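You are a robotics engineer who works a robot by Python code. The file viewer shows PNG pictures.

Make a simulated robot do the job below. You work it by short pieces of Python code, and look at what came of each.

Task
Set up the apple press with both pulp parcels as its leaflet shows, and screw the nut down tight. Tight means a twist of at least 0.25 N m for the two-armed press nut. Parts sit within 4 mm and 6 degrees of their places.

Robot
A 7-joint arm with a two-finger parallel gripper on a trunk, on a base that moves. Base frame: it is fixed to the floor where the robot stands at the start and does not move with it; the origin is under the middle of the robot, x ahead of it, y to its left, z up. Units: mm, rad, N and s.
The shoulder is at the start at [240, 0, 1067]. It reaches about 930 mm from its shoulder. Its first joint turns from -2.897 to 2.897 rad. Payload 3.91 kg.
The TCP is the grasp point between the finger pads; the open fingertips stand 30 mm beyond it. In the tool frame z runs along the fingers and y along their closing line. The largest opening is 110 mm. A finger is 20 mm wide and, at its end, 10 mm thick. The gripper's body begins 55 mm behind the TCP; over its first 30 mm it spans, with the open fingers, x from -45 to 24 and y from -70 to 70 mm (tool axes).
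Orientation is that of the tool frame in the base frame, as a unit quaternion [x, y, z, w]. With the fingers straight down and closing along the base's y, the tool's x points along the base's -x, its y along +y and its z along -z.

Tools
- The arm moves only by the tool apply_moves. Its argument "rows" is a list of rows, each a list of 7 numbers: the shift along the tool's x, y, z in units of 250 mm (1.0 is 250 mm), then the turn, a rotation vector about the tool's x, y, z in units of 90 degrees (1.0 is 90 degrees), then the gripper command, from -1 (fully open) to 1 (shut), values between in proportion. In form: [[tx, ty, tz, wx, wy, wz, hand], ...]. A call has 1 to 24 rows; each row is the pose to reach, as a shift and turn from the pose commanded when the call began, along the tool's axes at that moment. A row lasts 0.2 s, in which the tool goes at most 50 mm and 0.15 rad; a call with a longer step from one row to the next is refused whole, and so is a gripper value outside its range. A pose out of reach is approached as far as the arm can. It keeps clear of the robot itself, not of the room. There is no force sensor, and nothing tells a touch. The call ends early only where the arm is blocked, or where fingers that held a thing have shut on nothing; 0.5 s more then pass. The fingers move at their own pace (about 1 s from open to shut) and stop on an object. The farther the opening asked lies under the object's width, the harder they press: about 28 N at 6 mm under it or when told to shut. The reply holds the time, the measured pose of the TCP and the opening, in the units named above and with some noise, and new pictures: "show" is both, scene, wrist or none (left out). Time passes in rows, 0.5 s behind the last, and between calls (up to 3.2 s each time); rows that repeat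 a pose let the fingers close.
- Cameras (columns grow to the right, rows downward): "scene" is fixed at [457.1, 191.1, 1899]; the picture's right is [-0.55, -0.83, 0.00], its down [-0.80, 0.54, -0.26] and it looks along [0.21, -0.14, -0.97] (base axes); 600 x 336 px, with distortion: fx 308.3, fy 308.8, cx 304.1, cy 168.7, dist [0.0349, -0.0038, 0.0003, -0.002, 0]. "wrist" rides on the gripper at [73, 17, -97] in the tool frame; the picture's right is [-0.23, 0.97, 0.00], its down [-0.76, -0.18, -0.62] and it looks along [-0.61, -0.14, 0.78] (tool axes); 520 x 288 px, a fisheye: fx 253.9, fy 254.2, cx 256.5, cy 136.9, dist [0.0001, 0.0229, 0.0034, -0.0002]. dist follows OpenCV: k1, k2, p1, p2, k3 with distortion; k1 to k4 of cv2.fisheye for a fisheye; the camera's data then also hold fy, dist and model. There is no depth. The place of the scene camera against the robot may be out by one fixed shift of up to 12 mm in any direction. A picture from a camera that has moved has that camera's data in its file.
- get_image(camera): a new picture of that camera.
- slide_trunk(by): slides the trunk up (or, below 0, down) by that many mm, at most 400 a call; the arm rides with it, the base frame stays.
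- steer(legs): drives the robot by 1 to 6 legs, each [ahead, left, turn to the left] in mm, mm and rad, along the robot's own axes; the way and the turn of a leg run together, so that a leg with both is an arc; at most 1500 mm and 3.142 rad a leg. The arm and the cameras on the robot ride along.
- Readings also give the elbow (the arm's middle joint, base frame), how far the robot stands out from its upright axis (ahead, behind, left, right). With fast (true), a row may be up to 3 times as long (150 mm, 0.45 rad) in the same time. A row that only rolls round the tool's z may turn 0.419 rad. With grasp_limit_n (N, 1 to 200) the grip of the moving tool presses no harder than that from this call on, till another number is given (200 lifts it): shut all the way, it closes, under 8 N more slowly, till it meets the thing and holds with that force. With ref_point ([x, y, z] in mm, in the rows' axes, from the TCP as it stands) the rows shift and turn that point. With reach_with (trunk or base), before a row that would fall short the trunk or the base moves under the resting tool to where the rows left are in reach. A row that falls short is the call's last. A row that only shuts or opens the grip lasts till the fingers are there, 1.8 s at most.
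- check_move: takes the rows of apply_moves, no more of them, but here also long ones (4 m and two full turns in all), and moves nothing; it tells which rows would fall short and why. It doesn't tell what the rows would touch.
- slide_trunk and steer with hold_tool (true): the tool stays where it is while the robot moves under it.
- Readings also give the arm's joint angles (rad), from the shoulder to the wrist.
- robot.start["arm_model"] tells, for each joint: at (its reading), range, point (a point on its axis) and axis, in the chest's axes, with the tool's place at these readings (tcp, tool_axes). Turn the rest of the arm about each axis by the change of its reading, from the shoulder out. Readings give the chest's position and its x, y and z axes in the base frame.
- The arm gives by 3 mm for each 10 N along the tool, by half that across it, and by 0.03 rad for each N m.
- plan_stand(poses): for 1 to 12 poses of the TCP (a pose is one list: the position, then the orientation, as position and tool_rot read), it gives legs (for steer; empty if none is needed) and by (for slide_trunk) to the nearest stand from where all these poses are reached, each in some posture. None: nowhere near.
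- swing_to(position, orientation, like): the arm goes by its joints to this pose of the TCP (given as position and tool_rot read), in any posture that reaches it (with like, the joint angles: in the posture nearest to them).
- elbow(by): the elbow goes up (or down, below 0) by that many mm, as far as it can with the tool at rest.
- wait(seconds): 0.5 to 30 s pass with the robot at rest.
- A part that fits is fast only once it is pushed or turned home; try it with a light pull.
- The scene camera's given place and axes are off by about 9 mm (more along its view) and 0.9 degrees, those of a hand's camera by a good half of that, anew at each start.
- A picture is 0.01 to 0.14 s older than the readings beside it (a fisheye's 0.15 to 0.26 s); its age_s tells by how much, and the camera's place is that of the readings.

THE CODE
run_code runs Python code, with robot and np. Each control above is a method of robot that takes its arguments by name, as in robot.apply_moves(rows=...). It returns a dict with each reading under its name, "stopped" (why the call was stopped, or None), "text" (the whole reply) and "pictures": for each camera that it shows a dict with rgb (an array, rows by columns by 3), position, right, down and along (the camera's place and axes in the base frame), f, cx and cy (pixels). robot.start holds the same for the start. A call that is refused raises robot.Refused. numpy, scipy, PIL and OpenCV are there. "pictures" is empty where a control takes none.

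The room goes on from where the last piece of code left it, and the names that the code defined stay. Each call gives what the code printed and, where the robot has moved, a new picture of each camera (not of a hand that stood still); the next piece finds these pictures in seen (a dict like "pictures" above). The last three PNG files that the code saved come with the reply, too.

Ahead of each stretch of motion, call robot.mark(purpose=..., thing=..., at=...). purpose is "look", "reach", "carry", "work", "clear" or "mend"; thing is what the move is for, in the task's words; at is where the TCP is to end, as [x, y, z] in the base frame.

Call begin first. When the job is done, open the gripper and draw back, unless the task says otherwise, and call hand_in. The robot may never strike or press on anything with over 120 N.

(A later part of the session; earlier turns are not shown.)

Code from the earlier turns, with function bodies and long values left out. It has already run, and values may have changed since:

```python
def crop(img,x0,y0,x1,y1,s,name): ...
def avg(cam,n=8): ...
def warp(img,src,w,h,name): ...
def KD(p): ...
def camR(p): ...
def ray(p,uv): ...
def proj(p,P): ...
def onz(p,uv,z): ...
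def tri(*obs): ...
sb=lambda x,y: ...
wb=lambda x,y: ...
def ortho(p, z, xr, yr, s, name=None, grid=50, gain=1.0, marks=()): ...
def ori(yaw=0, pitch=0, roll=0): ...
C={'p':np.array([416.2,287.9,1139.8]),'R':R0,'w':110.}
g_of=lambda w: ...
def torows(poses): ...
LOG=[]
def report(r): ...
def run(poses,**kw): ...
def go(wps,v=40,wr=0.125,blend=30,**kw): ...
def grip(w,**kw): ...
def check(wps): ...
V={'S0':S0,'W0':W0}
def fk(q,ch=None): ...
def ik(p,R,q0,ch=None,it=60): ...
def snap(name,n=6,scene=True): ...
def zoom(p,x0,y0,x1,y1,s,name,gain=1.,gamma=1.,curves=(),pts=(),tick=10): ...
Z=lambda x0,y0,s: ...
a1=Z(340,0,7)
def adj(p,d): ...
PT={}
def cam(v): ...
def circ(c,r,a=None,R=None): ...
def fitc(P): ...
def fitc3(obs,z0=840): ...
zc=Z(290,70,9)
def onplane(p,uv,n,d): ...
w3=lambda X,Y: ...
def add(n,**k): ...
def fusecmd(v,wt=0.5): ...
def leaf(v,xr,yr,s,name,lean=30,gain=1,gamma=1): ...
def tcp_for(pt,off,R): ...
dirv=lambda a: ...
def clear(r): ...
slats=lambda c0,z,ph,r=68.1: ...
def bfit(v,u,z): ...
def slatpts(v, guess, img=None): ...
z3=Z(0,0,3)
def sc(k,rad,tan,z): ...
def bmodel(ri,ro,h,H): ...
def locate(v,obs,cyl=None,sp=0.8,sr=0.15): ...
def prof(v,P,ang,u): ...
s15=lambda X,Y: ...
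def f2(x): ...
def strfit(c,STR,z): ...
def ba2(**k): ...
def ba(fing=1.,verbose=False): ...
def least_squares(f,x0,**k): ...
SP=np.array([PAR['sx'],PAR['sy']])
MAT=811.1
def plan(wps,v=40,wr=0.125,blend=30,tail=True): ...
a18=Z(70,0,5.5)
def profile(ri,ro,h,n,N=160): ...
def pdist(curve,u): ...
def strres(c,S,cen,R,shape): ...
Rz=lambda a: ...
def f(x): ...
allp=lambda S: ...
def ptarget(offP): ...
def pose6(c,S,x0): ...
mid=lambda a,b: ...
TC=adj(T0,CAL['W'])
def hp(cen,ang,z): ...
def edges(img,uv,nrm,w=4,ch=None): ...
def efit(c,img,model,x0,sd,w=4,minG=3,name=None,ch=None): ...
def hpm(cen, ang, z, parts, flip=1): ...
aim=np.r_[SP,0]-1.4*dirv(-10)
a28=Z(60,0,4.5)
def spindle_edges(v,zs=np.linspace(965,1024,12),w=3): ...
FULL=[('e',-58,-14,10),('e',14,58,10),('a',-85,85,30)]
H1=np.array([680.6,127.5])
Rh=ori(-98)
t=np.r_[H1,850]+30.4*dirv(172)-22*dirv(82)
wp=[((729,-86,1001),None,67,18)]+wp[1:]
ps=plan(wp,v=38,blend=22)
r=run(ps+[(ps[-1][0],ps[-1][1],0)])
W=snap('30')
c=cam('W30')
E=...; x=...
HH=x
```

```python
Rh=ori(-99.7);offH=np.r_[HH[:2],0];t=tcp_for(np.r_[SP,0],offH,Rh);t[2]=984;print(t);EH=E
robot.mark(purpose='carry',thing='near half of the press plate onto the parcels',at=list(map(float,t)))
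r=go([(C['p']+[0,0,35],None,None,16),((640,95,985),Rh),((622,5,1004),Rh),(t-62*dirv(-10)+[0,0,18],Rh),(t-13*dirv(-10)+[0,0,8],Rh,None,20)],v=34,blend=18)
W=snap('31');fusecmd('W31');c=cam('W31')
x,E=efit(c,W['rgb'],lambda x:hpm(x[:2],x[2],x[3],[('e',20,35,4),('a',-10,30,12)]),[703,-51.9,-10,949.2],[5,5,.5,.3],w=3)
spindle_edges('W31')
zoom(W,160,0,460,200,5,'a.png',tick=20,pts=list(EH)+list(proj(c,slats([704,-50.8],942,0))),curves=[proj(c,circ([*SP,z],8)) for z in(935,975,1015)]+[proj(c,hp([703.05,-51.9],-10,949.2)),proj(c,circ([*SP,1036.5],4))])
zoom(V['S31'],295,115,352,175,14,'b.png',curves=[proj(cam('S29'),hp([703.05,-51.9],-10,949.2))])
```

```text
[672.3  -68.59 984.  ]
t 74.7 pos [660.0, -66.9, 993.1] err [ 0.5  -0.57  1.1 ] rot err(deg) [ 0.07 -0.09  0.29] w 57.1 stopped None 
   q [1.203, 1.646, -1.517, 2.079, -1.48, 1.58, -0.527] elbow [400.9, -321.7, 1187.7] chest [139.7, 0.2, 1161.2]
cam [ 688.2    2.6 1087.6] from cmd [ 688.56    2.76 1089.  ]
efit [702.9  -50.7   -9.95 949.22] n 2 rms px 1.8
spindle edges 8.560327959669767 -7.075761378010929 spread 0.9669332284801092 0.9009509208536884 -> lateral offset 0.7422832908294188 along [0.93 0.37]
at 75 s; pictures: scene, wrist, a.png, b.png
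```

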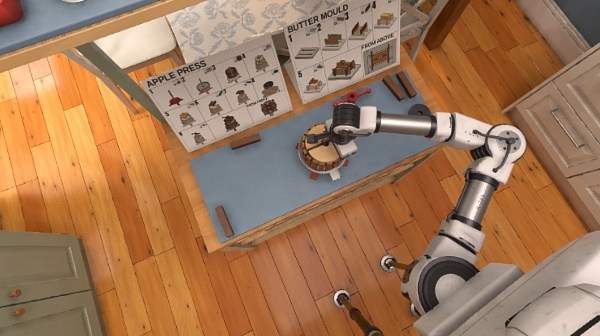

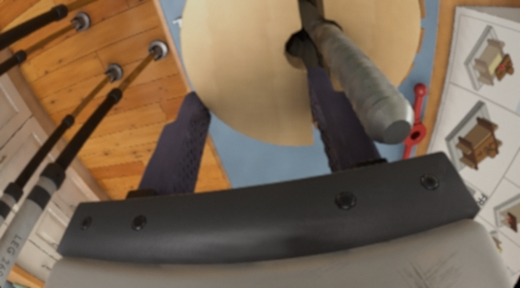

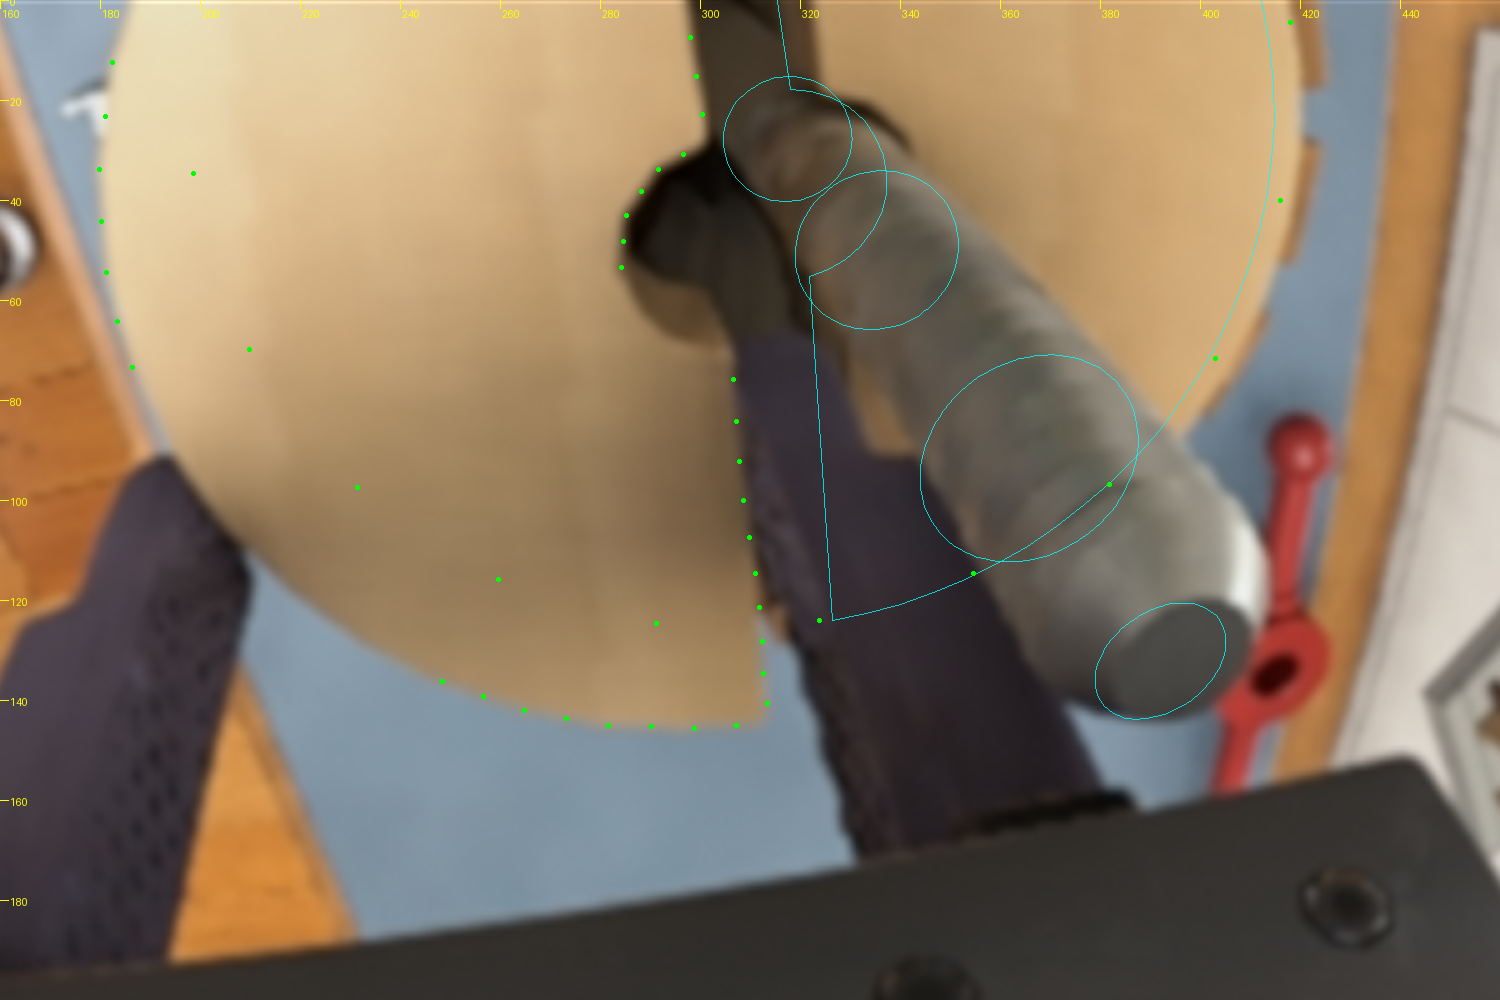

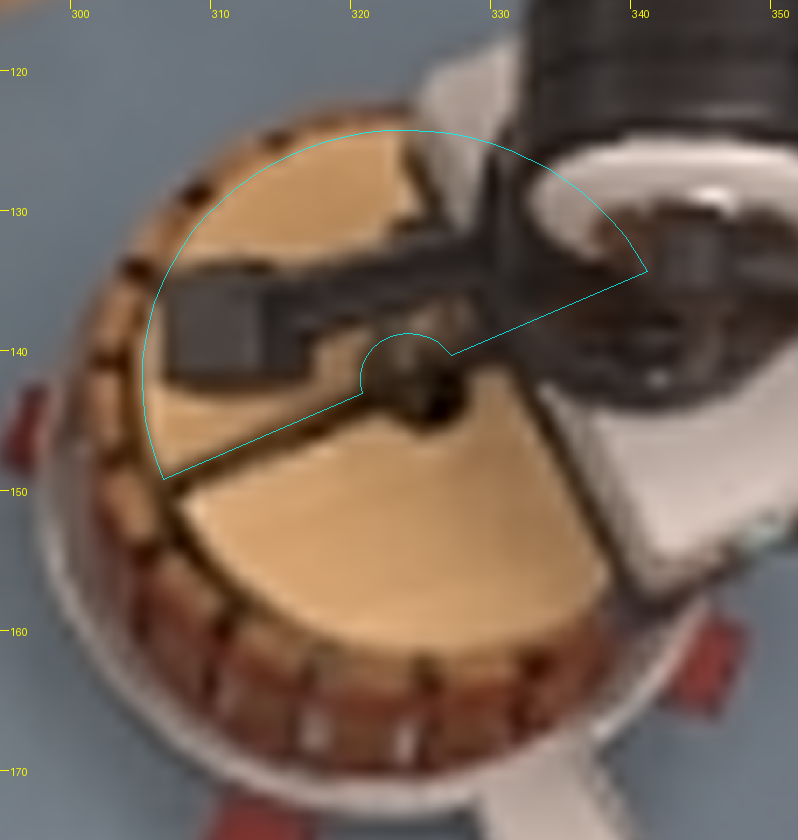

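```python
a31=Z(160,0,5);PT['tip']=np.r_[SP,1036.5]
def spmid(v,zs=np.linspace(965,1024,10),w=5):
    c=cam(v);e=SP-c['position'][:2];D=np.linalg.norm(e);e/=D;n=np.array([-e[1],e[0]]);Es=[]
    for sg in(1,-1):
        P=np.array([[*(SP+sg*7.8*n-61/D*e),z] for z in zs]);uv=proj(c,P);d=proj(c,P+[0,0,.1])-uv;d/=np.linalg.norm(d,axis=1)[:,None]
        Es.append(edges(V[v]['rgb'],uv,np.c_[-d[:,1],d[:,0]],w)[0])
    m=ray(c,Es[0])+ray(c,Es[1]);off=(m[:,:2]/np.linalg.norm(m[:,:2],axis=1)[:,None])@n*D;i=np.argsort(np.abs(off-np.median(off)))[:2];print('spmid',off)
    return proj(c,c['position']+m[i])
locate('W31',[('tip',a31(1180,661)),('ballL',a31(1300,449)),('nut',a31(1275,675))],sp=1.5)
c=cam('W31')
x,E=efit(c,W['rgb'],lambda x:hpm(x[:2],x[2],x[3],[('e',13,21,4),('a',-28,10,12),('n',35,70,4)]),[704.2,-51.9,-10,949.2],[5,5,.5,.3],w=3,minG=2)
print('slats',onz(c,[a31(1324,88),a31(1319,143),a31(1296,264),a31(1269,315)],941.8)[:,:2]-np.array([71.6*dirv(a)[:2]+s*8.7*dirv(a+90)[:2] for a,s in((0,-1),(-20,1),(-20,-1),(-40,1))]))
zoom(W,280,0,460,170,6,'a.png',tick=20,pts=list(E),curves=[proj(c,circ([*SP,z],8)) for z in(935,975,1015)]+[proj(c,hp(x[:2],x[2],x[3])),proj(c,circ([*SP,1036.5],4))])
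print(LOG[-1][1]['text'])
```

```text
W31 tcp [658.78 -66.62 991.59] tcp-cmd [-0.72 -0.29 -0.41] rot-cmd [ 0.06 -0.11  0.25] res [-0.08  0.    0.18 -0.43 -0.18  0.47 -0.65  0.08  0.23 -0.03 -0.08  0.05]
efit [704.75 -52.66  -9.88 950.92] n 19 rms px 0.25
slats [[703.46 -51.53]
 [703.35 -51.14]
 [704.45 -51.07]
 [703.54 -50.87]]
clock: 74.7
position: [660.0, -66.9, 993.1]
tool_rot: [0.763, 0.647, 0.001, 0.0]
gripper_width: 57.1
joint angles: [1.203, 1.646, -1.517, 2.079, -1.48, 1.58, -0.527]
elbow: [400.9, -321.7, 1187.7]
joints allow a turn about the tool's z of: [3.665, -2.443]
trunk travel left (down, up): [-676.0, 6.0]
robot x, y, heading: [-0.6, 1.0, -0.0]
stands out: [719.0, 340.0, 340.0, 390.0]
chest position: [139.7, 0.2, 1161.2]
chest axes: [[1.0, 0.0, 0.0], [0.0, 1.0, 0.0001], [0.0, -0.0001, 1.0]]
at 75 s; pictures: a.png
```

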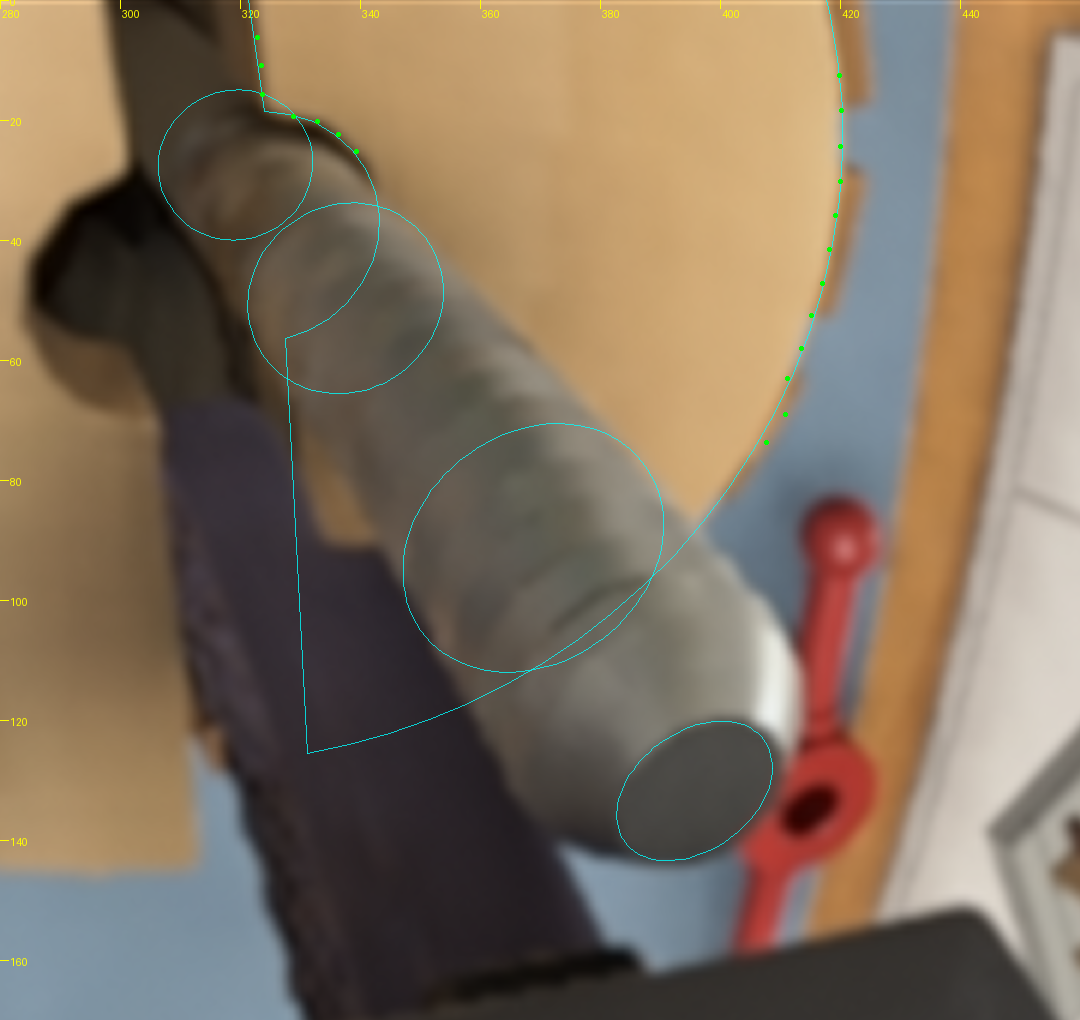

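```python
aim=np.r_[SP,0]-0.4*dirv(-10)+0.7*dirv(80);Rh=ori(-100.2);t=tcp_for(aim,offH,Rh);t[2]=984
r=go([(t+[0,0,4.5],Rh),(t,None)],v=7,blend=2)
r=grip(66)
W=snap('32');fusecmd('W32');c=cam('W32')
zoom(W,160,0,460,200,5,'a.png',tick=20,pts=list(proj(c,slats([704,-50.8],942,0))),curves=[proj(c,hp([704.6,-52.5],-10,951)),proj(c,hp(aim,170,951)),proj(c,circ([*SP,1036.5],4))])
zoom(V['S32'],295,115,352,175,14,'b.png',curves=[proj(cam('S29'),hp(aim,170,951))])
```

```text
t 75.9 pos [669.8, -67.8, 984.3] err [-2.08 -0.27  0.3 ] rot err(deg) [ 0.06 -0.25  0.22] w 57.1 stopped None 
   q [1.18, 1.639, -1.534, 2.042, -1.496, 1.571, -0.532] elbow [409.9, -314.9, 1184.2] chest [139.7, 0.3, 1161.2]
t 76.9 pos [669.8, -67.8, 984.3] err [-2.08 -0.27  0.3 ] rot err(deg) [ 0.06 -0.25  0.22] w 66.3 stopped None 
   q [1.18, 1.639, -1.534, 2.042, -1.496, 1.571, -0.532] elbow [410.5, -315.5, 1187.9] chest [139.7, 0.3, 1161.2]
cam [ 699.6    1.8 1081.4] from cmd [ 701.54    1.3  1081.  ]
at 77 s; pictures: scene, wrist, a.png, b.png
```

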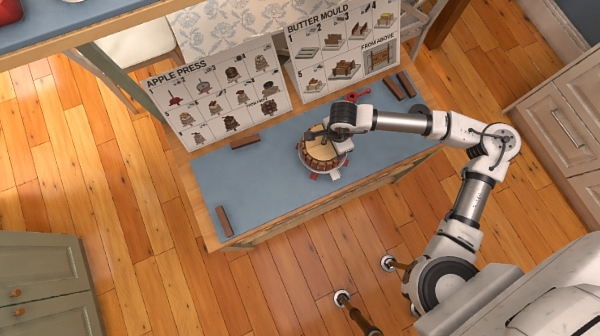

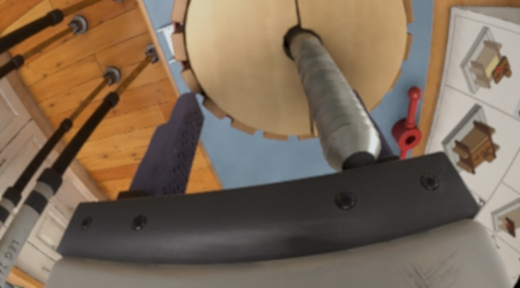

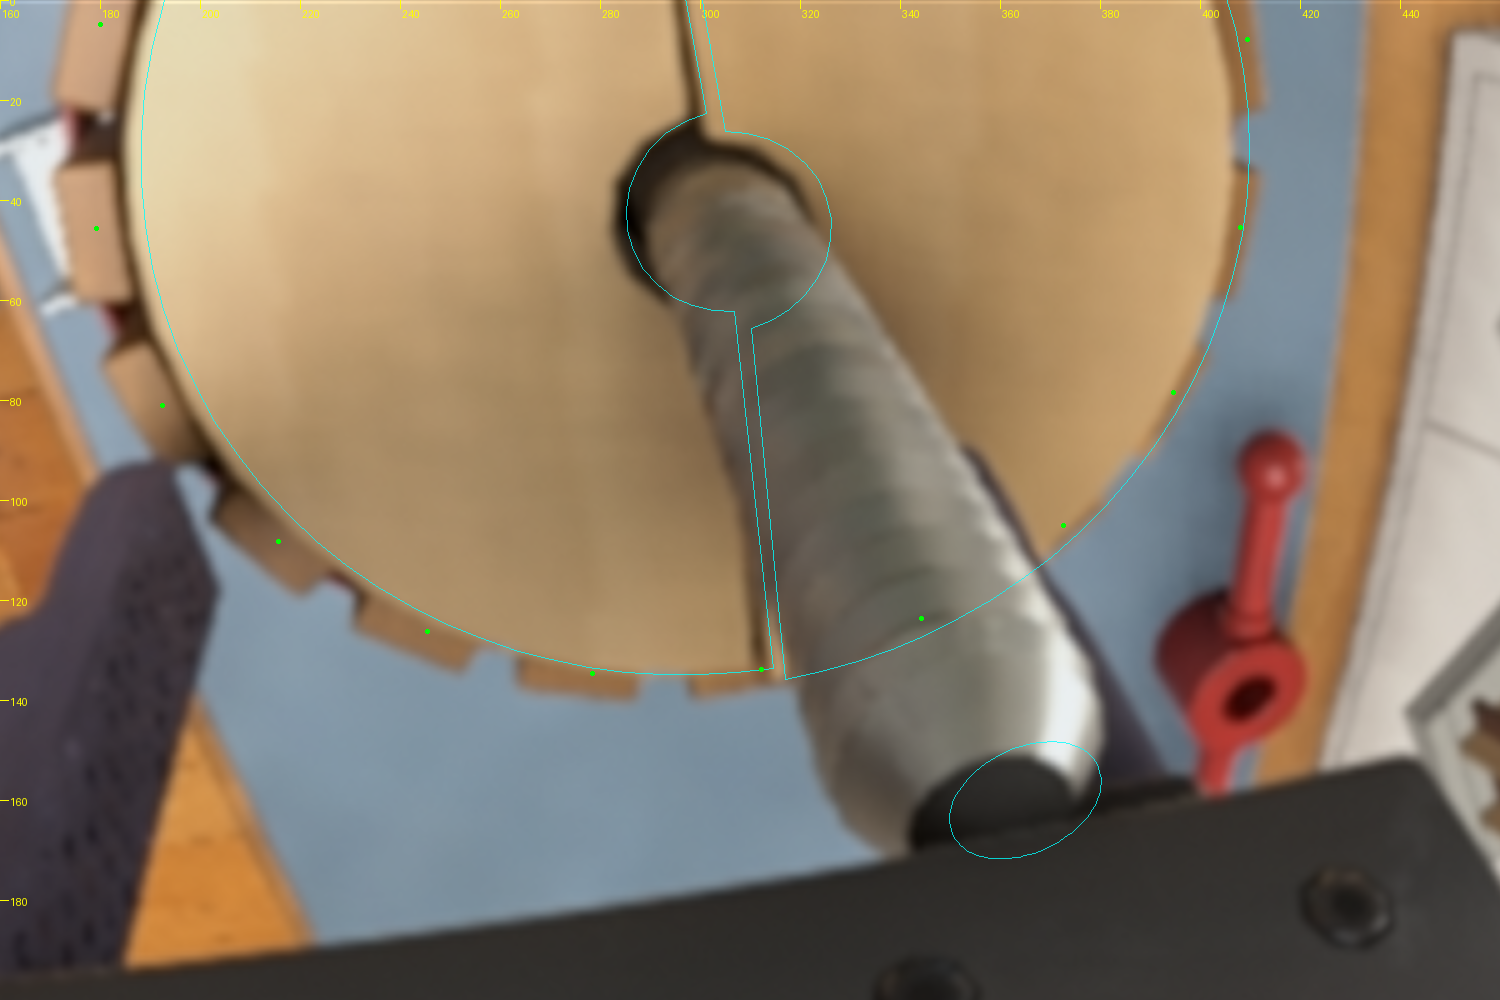

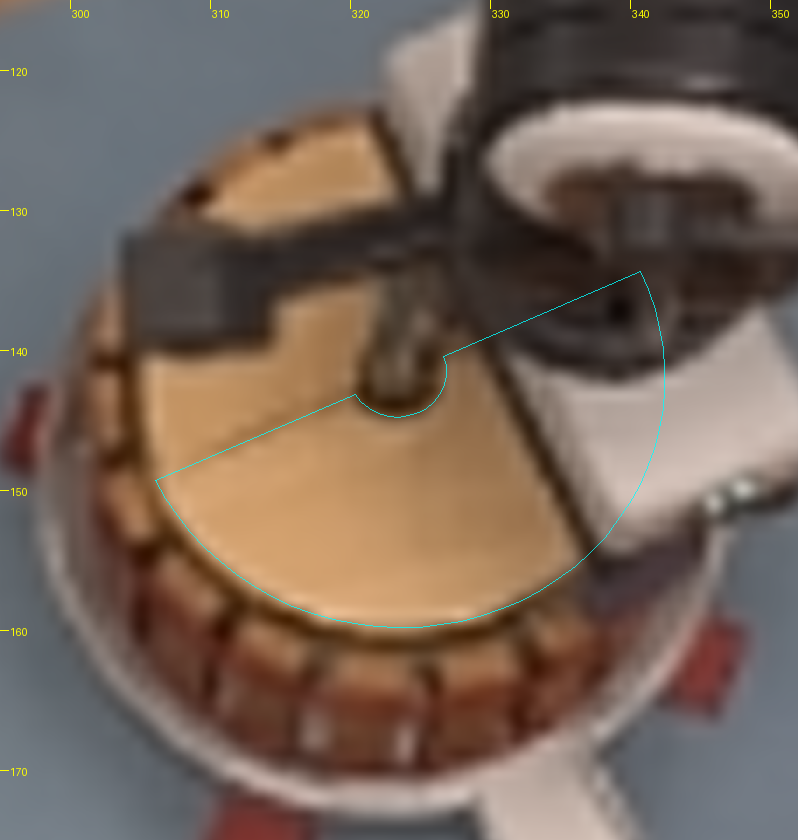

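```python
locate('W32',[('tip',a31(990,815)),('ballL',a31(1271,466)),('nut',a31(1249,699))],sp=1.5);c=cam('W32')
x,E=efit(c,W['rgb'],lambda x:hpm(x[:2],x[2],x[3],[('a',-45,10,16),('n',25,70,5)]),[704.6,-52.5,-10,951],[5,5,.1,1],w=3,minG=2)
x,E=efit(c,W['rgb'],lambda x:hpm(x[:2],x[2],x[3],[('a',-15,85,25),('n',-70,20,8),('e',-22,-14,4),('e',47,58,4)]),[705.8,-50.5,170,951],[5,5,2,1],w=3,minG=2,ch=np.array([1,1,0.]))
print('slats',onz(c,[a31(52,107),a31(56,166),a31(76,299),a31(515,686),a31(637,701),a31(1264,110),a31(1261,168),a31(1234,296)],941.8)[:,:2]-np.array([71.6*dirv(a)[:2]+s*8.7*dirv(a+90)[:2] for a,s in((160,1),(180,-1),(180,1),(260,-1),(260,1),(0,-1),(-20,1),(-20,-1))]))
def boxm(cen,ang,z,parts,L=54,Wd=11):
    P=[];T=[];u=dirv(ang);v=dirv(ang+90);c0=np.r_[cen[:2],z]
    for kind,sg,a,b,n,dz in parts:
        for q in np.linspace(a,b,n):
            P.append(c0+[0,0,dz]+(q*u+sg*Wd*v if kind=='s' else sg*L*u+q*v));T.append(u if kind=='s' else v)
    return np.array(P),np.array(T)
def boxo(cen,ang,z): return np.array([np.r_[cen[:2],z]+a*54*dirv(ang)+b*11*dirv(ang+90) for a,b in((1,1),(1,-1),(-1,-1),(-1,1),(1,1))])
cS=cam('S0')
qC=onz(cS,[zc(982,279),zc(822,92)],MAT);qD=onz(cS,[zc(1080,254),zc(950,45)],MAT);print(qC,qD,PT['blkCb'],PT['blkDb'],PT['bCnl'],PT['bDnl'])
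q2=onz(cam('W25'),[z3(1187,430),z3(1312,329),z3(1328,391)],MAT);print(q2)
def blk(p0,p1):
    a=np.degrees(np.arctan2(*(p1-p0)[1::-1]));return np.r_[(p0+54*dirv(a)-11*dirv(a+90))[:2],a]
BLK={'A':np.array([696.2,362.8,-7.9]),'C':blk(PT['blkCb'],PT['blkCb']+qC[1]-qC[0]),'D':blk(PT['blkDb'],PT['blkDb']+qD[1]-qD[0]),'B':blk(PT['bBnrb'],PT['bBnlb'])};print(BLK)
zoom(V['S26'],200,60,440,250,6,'a.png',curves=[proj(cS,boxo(b[:2],b[2],833.4)) for b in BLK.values()])
tA=np.r_[BLK['A'][:2],847.5]-22*dirv(-7.9);RA=ori(-187.9)
r=check([((625,-62,1003),ori(-100)),((625,25,1003),ori(-100)),(tA+[0,0,70],RA),(tA,RA),((660,60,1030),ori(-190)),((689,-24,987),ori(-190)),((680,-24,1080),ori(-190)),((744,-428,900),ori(-179)),((744,-428,847),ori(-179)),((728,-473,847),ori(-188)),((700,-200,1050),ori(-120)),((897,133,847),ori(-105))])
```

```text
W32 tcp [672.13 -67.23 984.38] tcp-cmd [0.25 0.3  0.38] rot-cmd [ 0.05 -0.27  0.25] res [ 0.04 -0.08  0.46  0.26 -0.06 -0.11  1.05 -0.44 -0.45 -0.05  0.48  0.16]
efit [704.34 -52.54 -10.   951.18] n 21 rms px 0.38
efit [706.3  -50.07 169.27 950.83] n 41 rms px 0.38
slats [[714.59 -28.82]
 [712.89 -27.44]
 [706.7  -25.29]
 [682.24 -38.87]
 [680.04 -44.9 ]
 [703.74 -51.17]
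 [703.78 -50.8 ]
 [704.12 -50.62]]
[[ 712.6  -417.94  811.1 ]
 [ 820.72 -416.3   811.1 ]] [[ 698.2  -459.2   811.1 ]
 [ 807.22 -475.58  811.1 ]] [ 712.65 -418.15  811.07] [ 698.9  -459.49  811.06] [ 711.82 -416.06  833.62] [ 698.23 -457.12  833.6 ]
[[ 713.98 -419.88  811.1 ]
 [ 820.5  -416.64  811.1 ]
 [ 806.85 -476.04  811.1 ]]
{'A': array([696.2, 362.8,  -7.9]), 'C': array([ 766.81, -428.33,    0.87]), 'D': array([ 750.67, -478.39,   -8.54]), 'B': array([902.18, 153.15,  74.92])}
every row is in reach
at 77 s; pictures: scene, wrist, a.png
```

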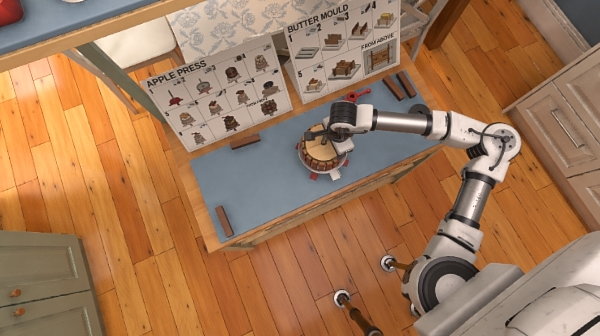

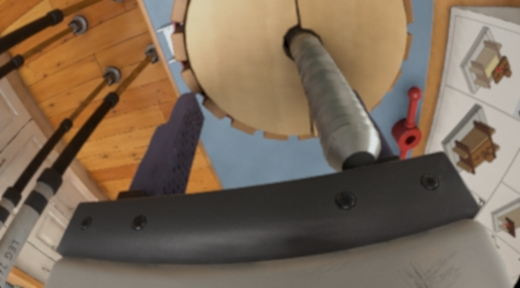

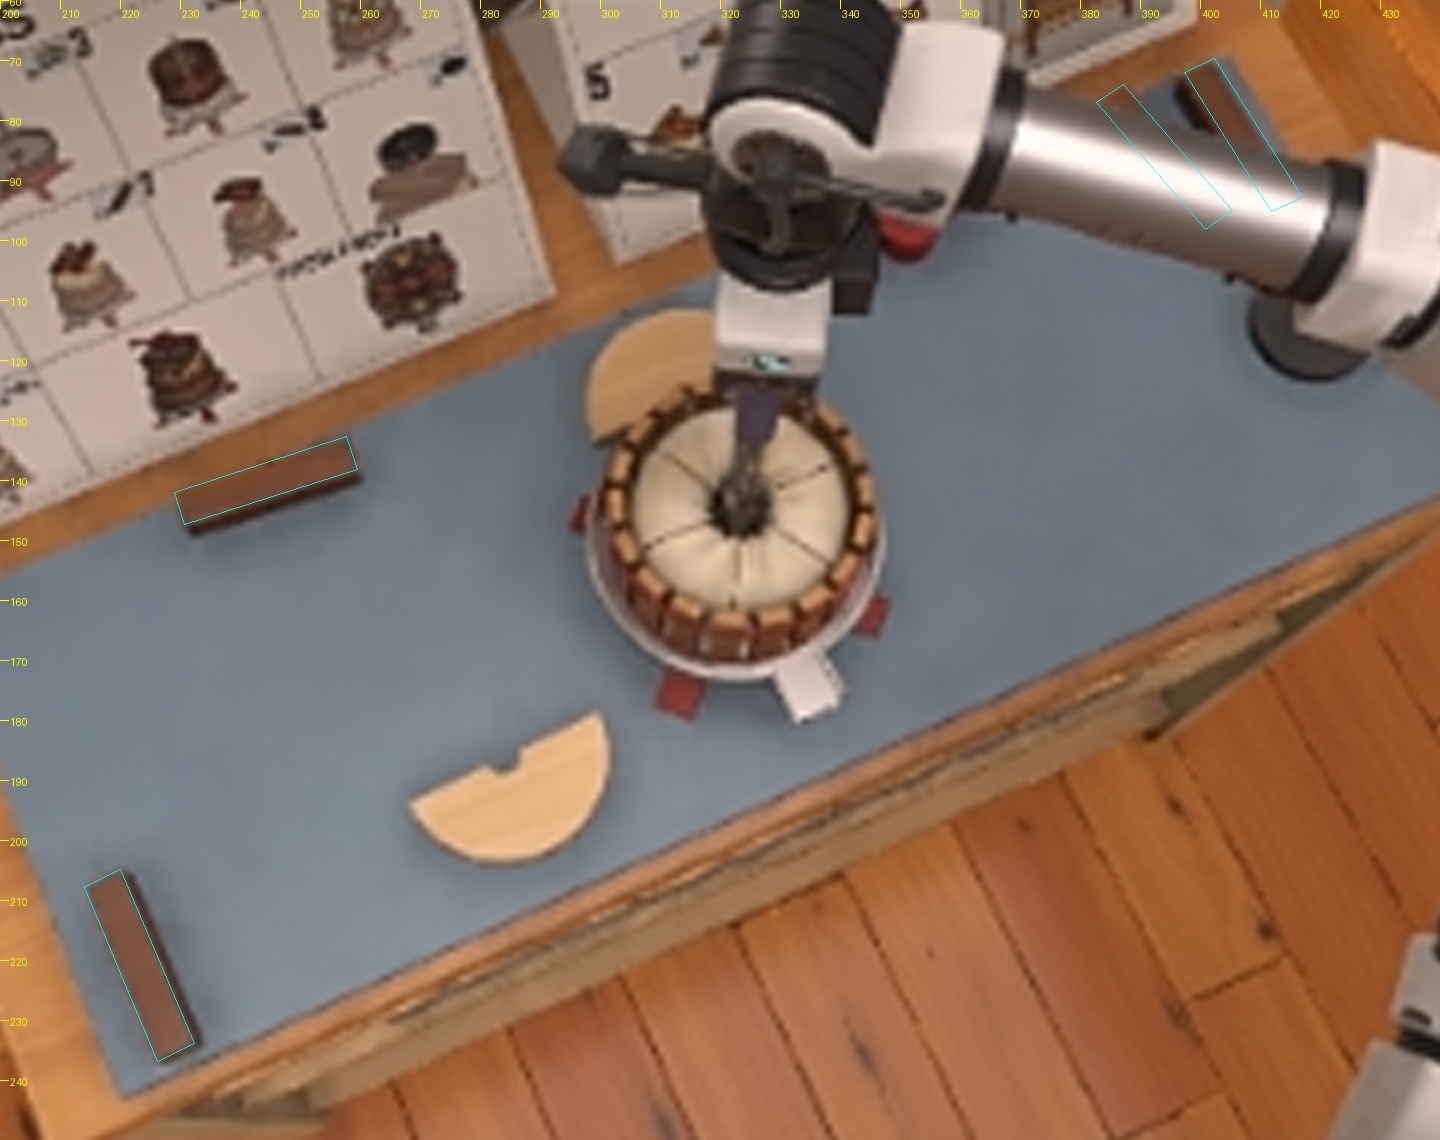

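```python
C['p']=C['p']+[0.2,0.3,0.3]
robot.mark(purpose='reach',thing='first lower pressing block',at=list(map(float,tA)))
ps=plan([((667,-69,1000),None,66,18),((622,-55,1005),ori(-100),60),((622,30,1000),ori(-108),50),(tA+[0,0,65],RA,42),(tA,RA,38,24)],v=42,wr=0.14,blend=22)
r=run(ps+[(ps[-1][0],ps[-1][1],0)]);clear(r)
W=snap('33',scene=False);fusecmd('W33')
def blockfit(W):
    parts=[('s',1,-5,30,8,0),('s',-1,-5,30,8,0),('s',1,-50,-40,3,0),('s',-1,-50,-40,3,0),('e',-1,-8,8,8,0)]
    x,E=efit(TC,W['rgb'],lambda x:boxm(x[:2],x[2],x[3],parts),[22,0,0,14.3],[5,2,2,0.6],w=6,ch=np.array([1,-0.5,-1.]))
    zoom(W,160,0,360,200,5,'a.png',tick=20,pts=E,curves=[proj(TC,np.concatenate([np.linspace(a,b,20) for a,b in zip(boxo(x[:2],x[2],x[3])[:-1],boxo(x[:2],x[2],x[3])[1:])]))]);return x
xb=blockfit(W)
```

```text
t 81.8 pos [673.5, 365.2, 846.8] err [-0.91 -0.62 -0.7 ] rot err(deg) [ 0.24  0.1  -0.01] w 23.1 stopped None 
   q [0.044, 1.489, -1.772, 1.491, -1.637, 1.361, 1.6] elbow [598.5, 19.3, 1127.1] chest [139.4, 0.7, 1164.3]
forearm axis to spindle top 157.7459800616625 [-107.77   70.5    91.1 ] wrist [ 673.85  364.35 1051.8 ]
cam [741.5 338.2 943.2] from cmd [744.38 338.95 944.5 ]
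efit [29.01  0.78 -0.53  6.86] n 29 rms px 0.27
at 82 s; pictures: scene, wrist, a.png
```

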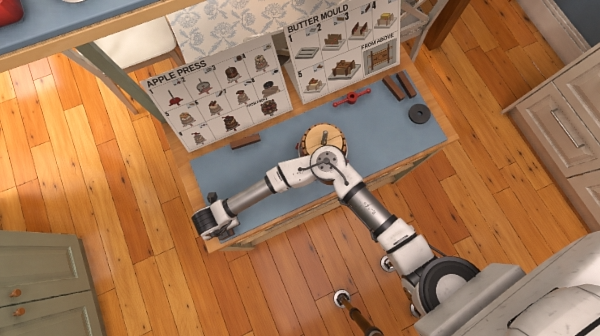

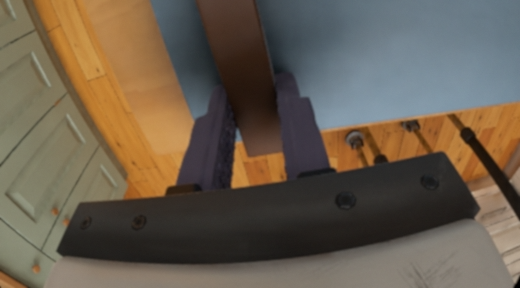

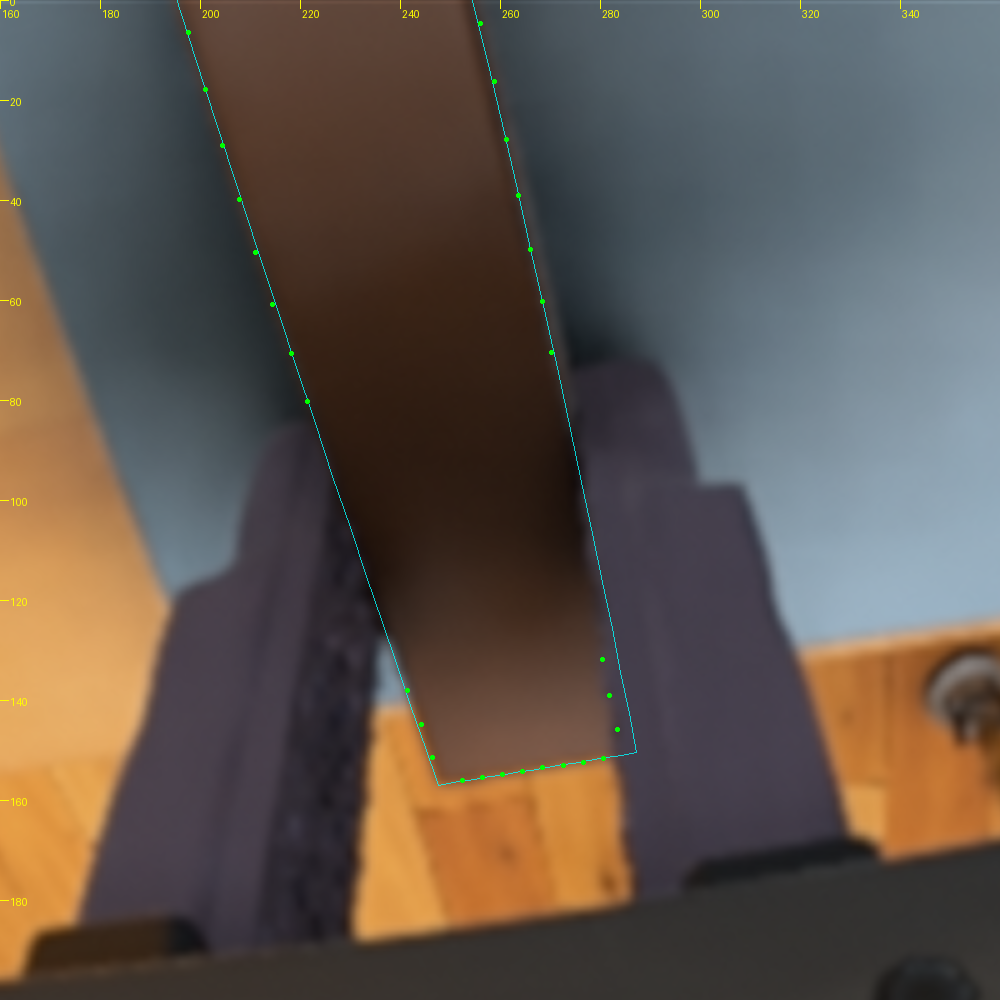

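```python
def blockfit(W,z0=13.6,x0=22):
    parts=[('s',1,-5,30,8,0),('s',-1,-5,30,8,0),('s',-1,-50,-42,3,0),('e',-1,-8,6,8,0)]
    x,E=efit(TC,W['rgb'],lambda x:boxm(x[:2],x[2],x[3],parts,54.3,x[4]),[x0,0,0,z0,11.6],[5,2,2,0.02,1],w=6,ch=np.array([1,-0.5,-1.]))
    zoom(W,160,0,360,200,4,'a.png',tick=20,pts=E);return x
xb=blockfit(W)
print('near end',onz(cam('W33'),[a31(438,785),a31(600,759)],833.5),'far end',onz(cam('W23'),[z3(109,213),z3(153,284)],833.5))
print('A height',tri((cam('W23'),z3(153,284)),(cam('W24'),a18(80,957)),(cam('W1'),a1(906,82))),onz(cam('W24'),[a18(30,787),a18(138,861)],MAT),onz(cam('W24'),[a18(80,957)],833.5))
print('B',PT['bBnr'],PT['bBfr'],onz(cam('W23'),[z3(894,476),z3(978,467)],833.5))
```

```text
efit [23.09 -0.24 -0.82 13.6  11.83] n 26 rms px 0.34
near end [[643.45 380.87 833.5 ]
 [640.97 361.92 833.5 ]] far end [[751.5  366.56 833.5 ]
 [748.31 344.12 833.5 ]]
A height (array([747.87, 344.13, 833.03]), [0.1, 0.3, 0.3]) [[751.79 365.85 811.1 ]
 [748.64 343.59 811.1 ]] [[749.17 343.78 833.5 ]]
B [876.24 104.16 833.6 ] [899.08  97.77 833.64] [[905.37 209.77 833.5 ]
 [927.2  204.12 833.5 ]]
at 82 s; pictures: a.png
```

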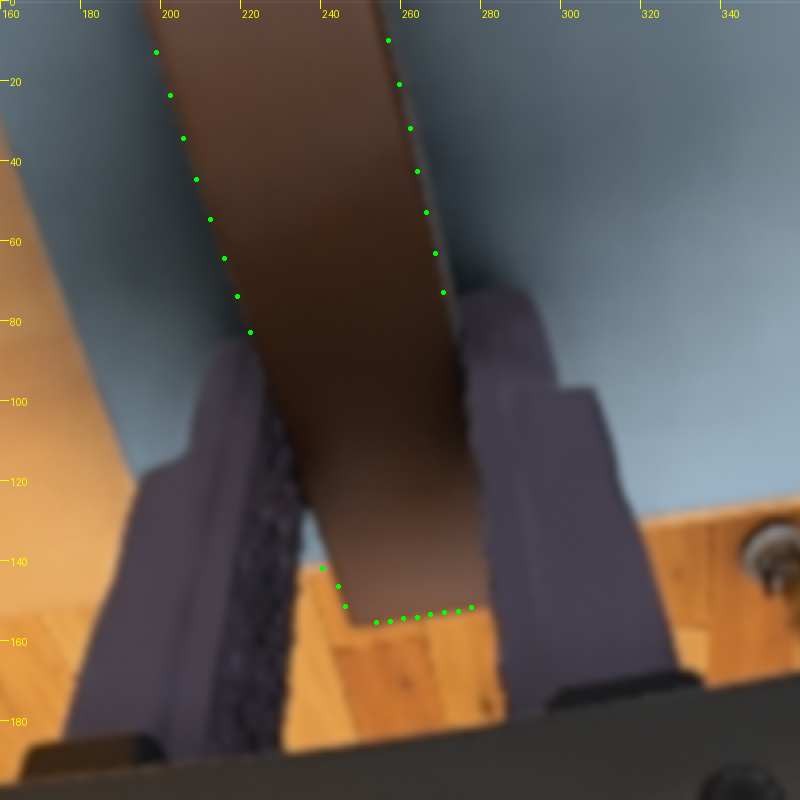

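```python
RL=ori(-190);cen=np.r_[SP,0]+24*dirv(80);t=tcp_for(cen,[23.4,0,0],RL);t[2]=987
robot.mark(purpose='carry',thing='first lower pressing block across the half plates',at=list(map(float,t)))
r=go([(C['p']+[0,0,45],None,None,28),(t+130*dirv(80)+[0,0,28],RL),(t+12*dirv(80)+[0,0,22],RL,None,36),(t+[0,0,9],RL,None,14),(t,RL,None,8)],v=42,blend=20)
W=snap('34');fusecmd('W34');c=cam('W34')
def dens(P): return np.concatenate([np.linspace(a,b,20) for a,b in zip(P[:-1],P[1:])])
zoom(W,130,0,460,200,4.5,'a.png',tick=20,curves=[proj(c,hp([704.4,-52.5],-10,951)),proj(c,hp([706.3,-50.1],169.3,951)),proj(c,circ([*SP,1036.5],4)),proj(c,dens(boxo(cen,-10,973.6)))])
zoom(V['S34'],295,115,352,175,14,'b.png',curves=[proj(cam('S29'),boxo(cen,-10,973.6))])
```

```text
t 85.4 pos [686.9, -24.1, 989.4] err [-0.49 -0.6   2.4 ] rot err(deg) [ 0.23 -0.02  0.36] w 23.1 stopped None 
   q [1.059, 1.695, -1.566, 2.002, -1.454, 1.522, 1.108] elbow [444.5, -295.9, 1207.8] chest [140.3, 0.0, 1161.7]
cam [ 755.5  -52.9 1086.1] from cmd [ 756.33  -52.92 1084.  ]
at 85 s; pictures: scene, wrist, a.png, b.png
```

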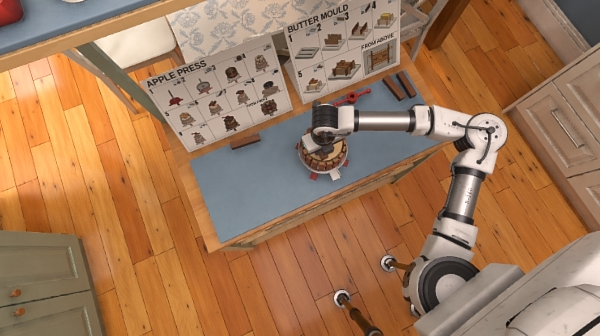

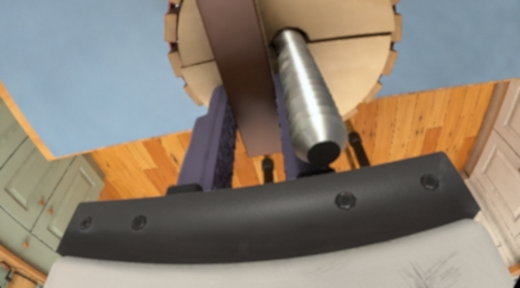

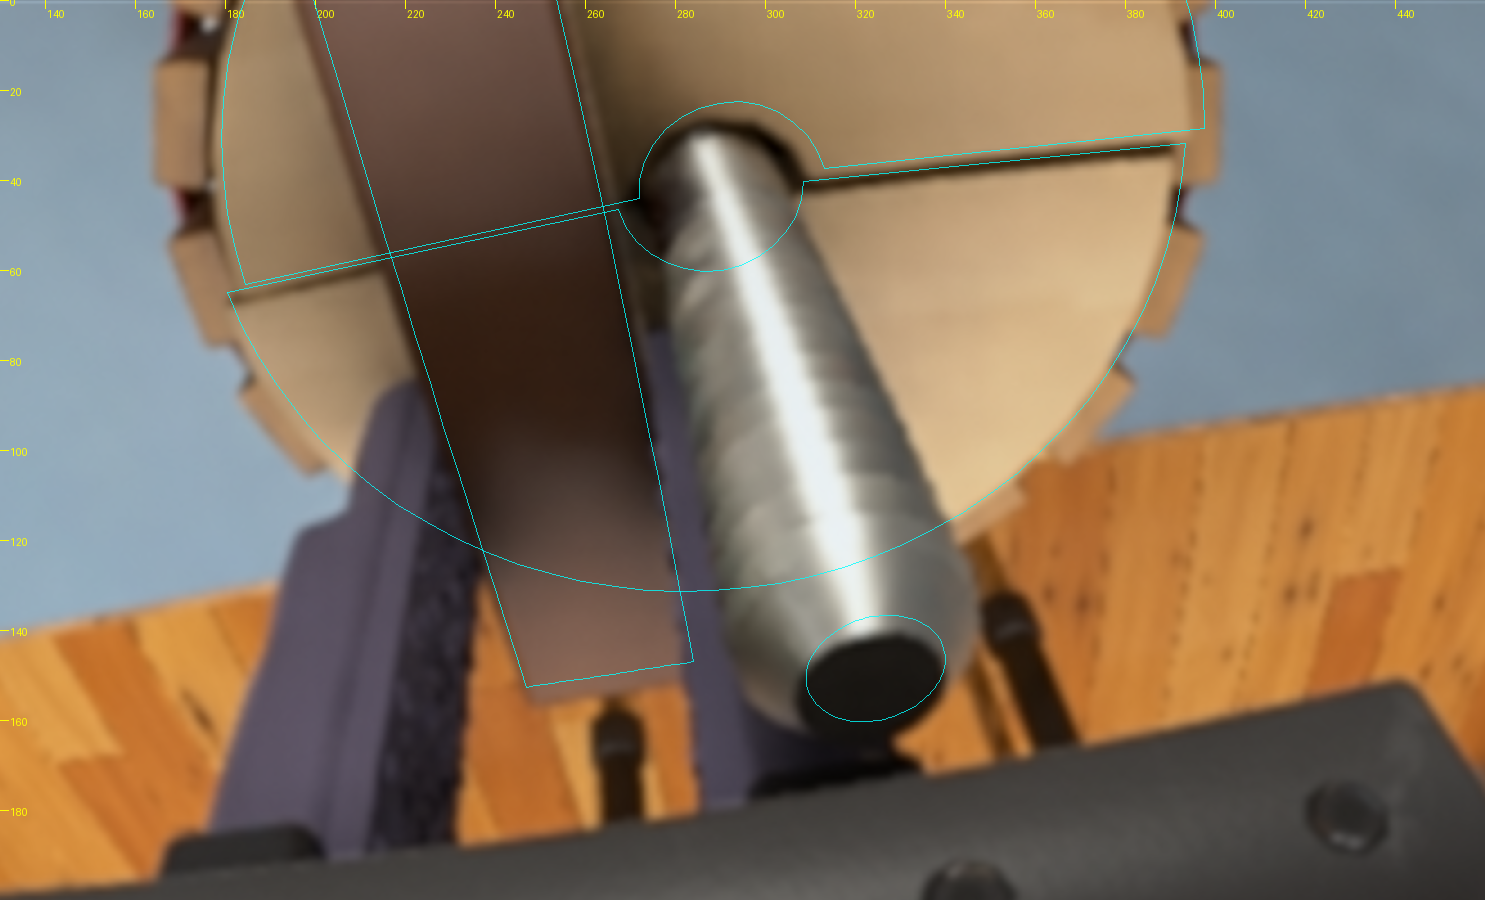

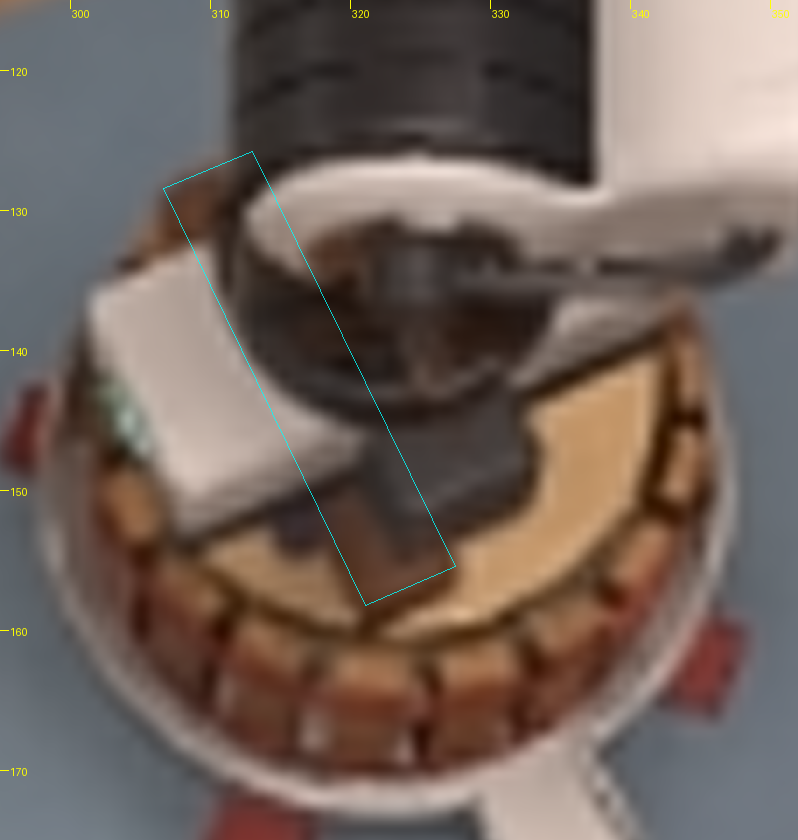

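```python
a34=Z(130,0,4.5);PT['seamR']=np.r_[706.3,-50.1,951]+61.3*dirv(169.3+88.6);PT['seamL']=np.r_[706.3,-50.1,951]+61.3*dirv(169.3-88.6)
locate('W34',[('tip',a34(869,686)),('seamR',a34(1175,155)),('seamL',a34(226,305))],sp=1.5)
pl=V['W34']['tcp']+V['W34']['Rt'].apply([23.4,0,36]);print('block centre, bottom',pl,'wanted',cen)
if np.linalg.norm((pl-cen)[:2])<1.8 and pl[2]<954:
    robot.mark(purpose='clear',thing='first lower pressing block',at=[680,-22,1016]);grip(34)
    b=BLK['C'];RC=ori(b[2]-180);tC=np.r_[b[:2],847.5]-23*dirv(b[2])+[0,-0.8,0]
    robot.mark(purpose='reach',thing='second lower pressing block',at=list(map(float,tC)))
    ps=plan([(C['p']+[-3,0,32],None,34,20),((660,-110,1018),None,36),(tC+[0,0,75],RC,38),(tC,RC,36,24)],v=42,blend=16)
    r=run(ps+[(ps[-1][0],ps[-1][1],0)])
    W=snap('35');fusecmd('W35');xb=blockfit(W,z0=14,x0=23)
    zoom(V['S35'],295,115,352,175,14,'b.png',curves=[proj(cam('S29'),boxo(cen,-10,973.6))])
```

```text
W34 tcp [687.79 -24.68 989.33] tcp-cmd [ 0.39 -1.17  2.33] rot-cmd [ 0.03 -0.02  0.31] res [-0.54  0.11  0.89 -0.09  0.45 -0.42  0.07 -0.59 -0.59  0.5   0.83  0.68]
block centre, bottom [710.87 -28.59 953.34] wanted [710.44 -27.56   0.  ]
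t 86.4 pos [685.7, -23.6, 986.9] err [-1.69 -0.1  -0.1 ] rot err(deg) [ 0.11 -0.01 -0.21] w 33.9 stopped None 
   q [1.059, 1.695, -1.569, 2.004, -1.457, 1.52, 1.117] elbow [447.3, -294.1, 1207.8] chest [140.5, 0.0, 1161.5]
t 91.0 pos [742.7, -431.3, 846.8] err [-1.12 -1.82 -0.7 ] rot err(deg) [0.34 0.12 0.04] w 23.0 stopped None 
   q [1.194, 1.456, -1.702, 0.962, -1.588, 1.4, -0.239] elbow [402.8, -316.9, 1113.7] chest [140.5, 0.0, 1161.5]
cam [ 816.1 -446.1  943.4] from cmd [ 817.07 -445.36  944.5 ]
efit [21.43 -0.13 -0.01 14.   11.82] n 27 rms px 0.03
at 91 s; pictures: scene, wrist, a.png, b.png
```

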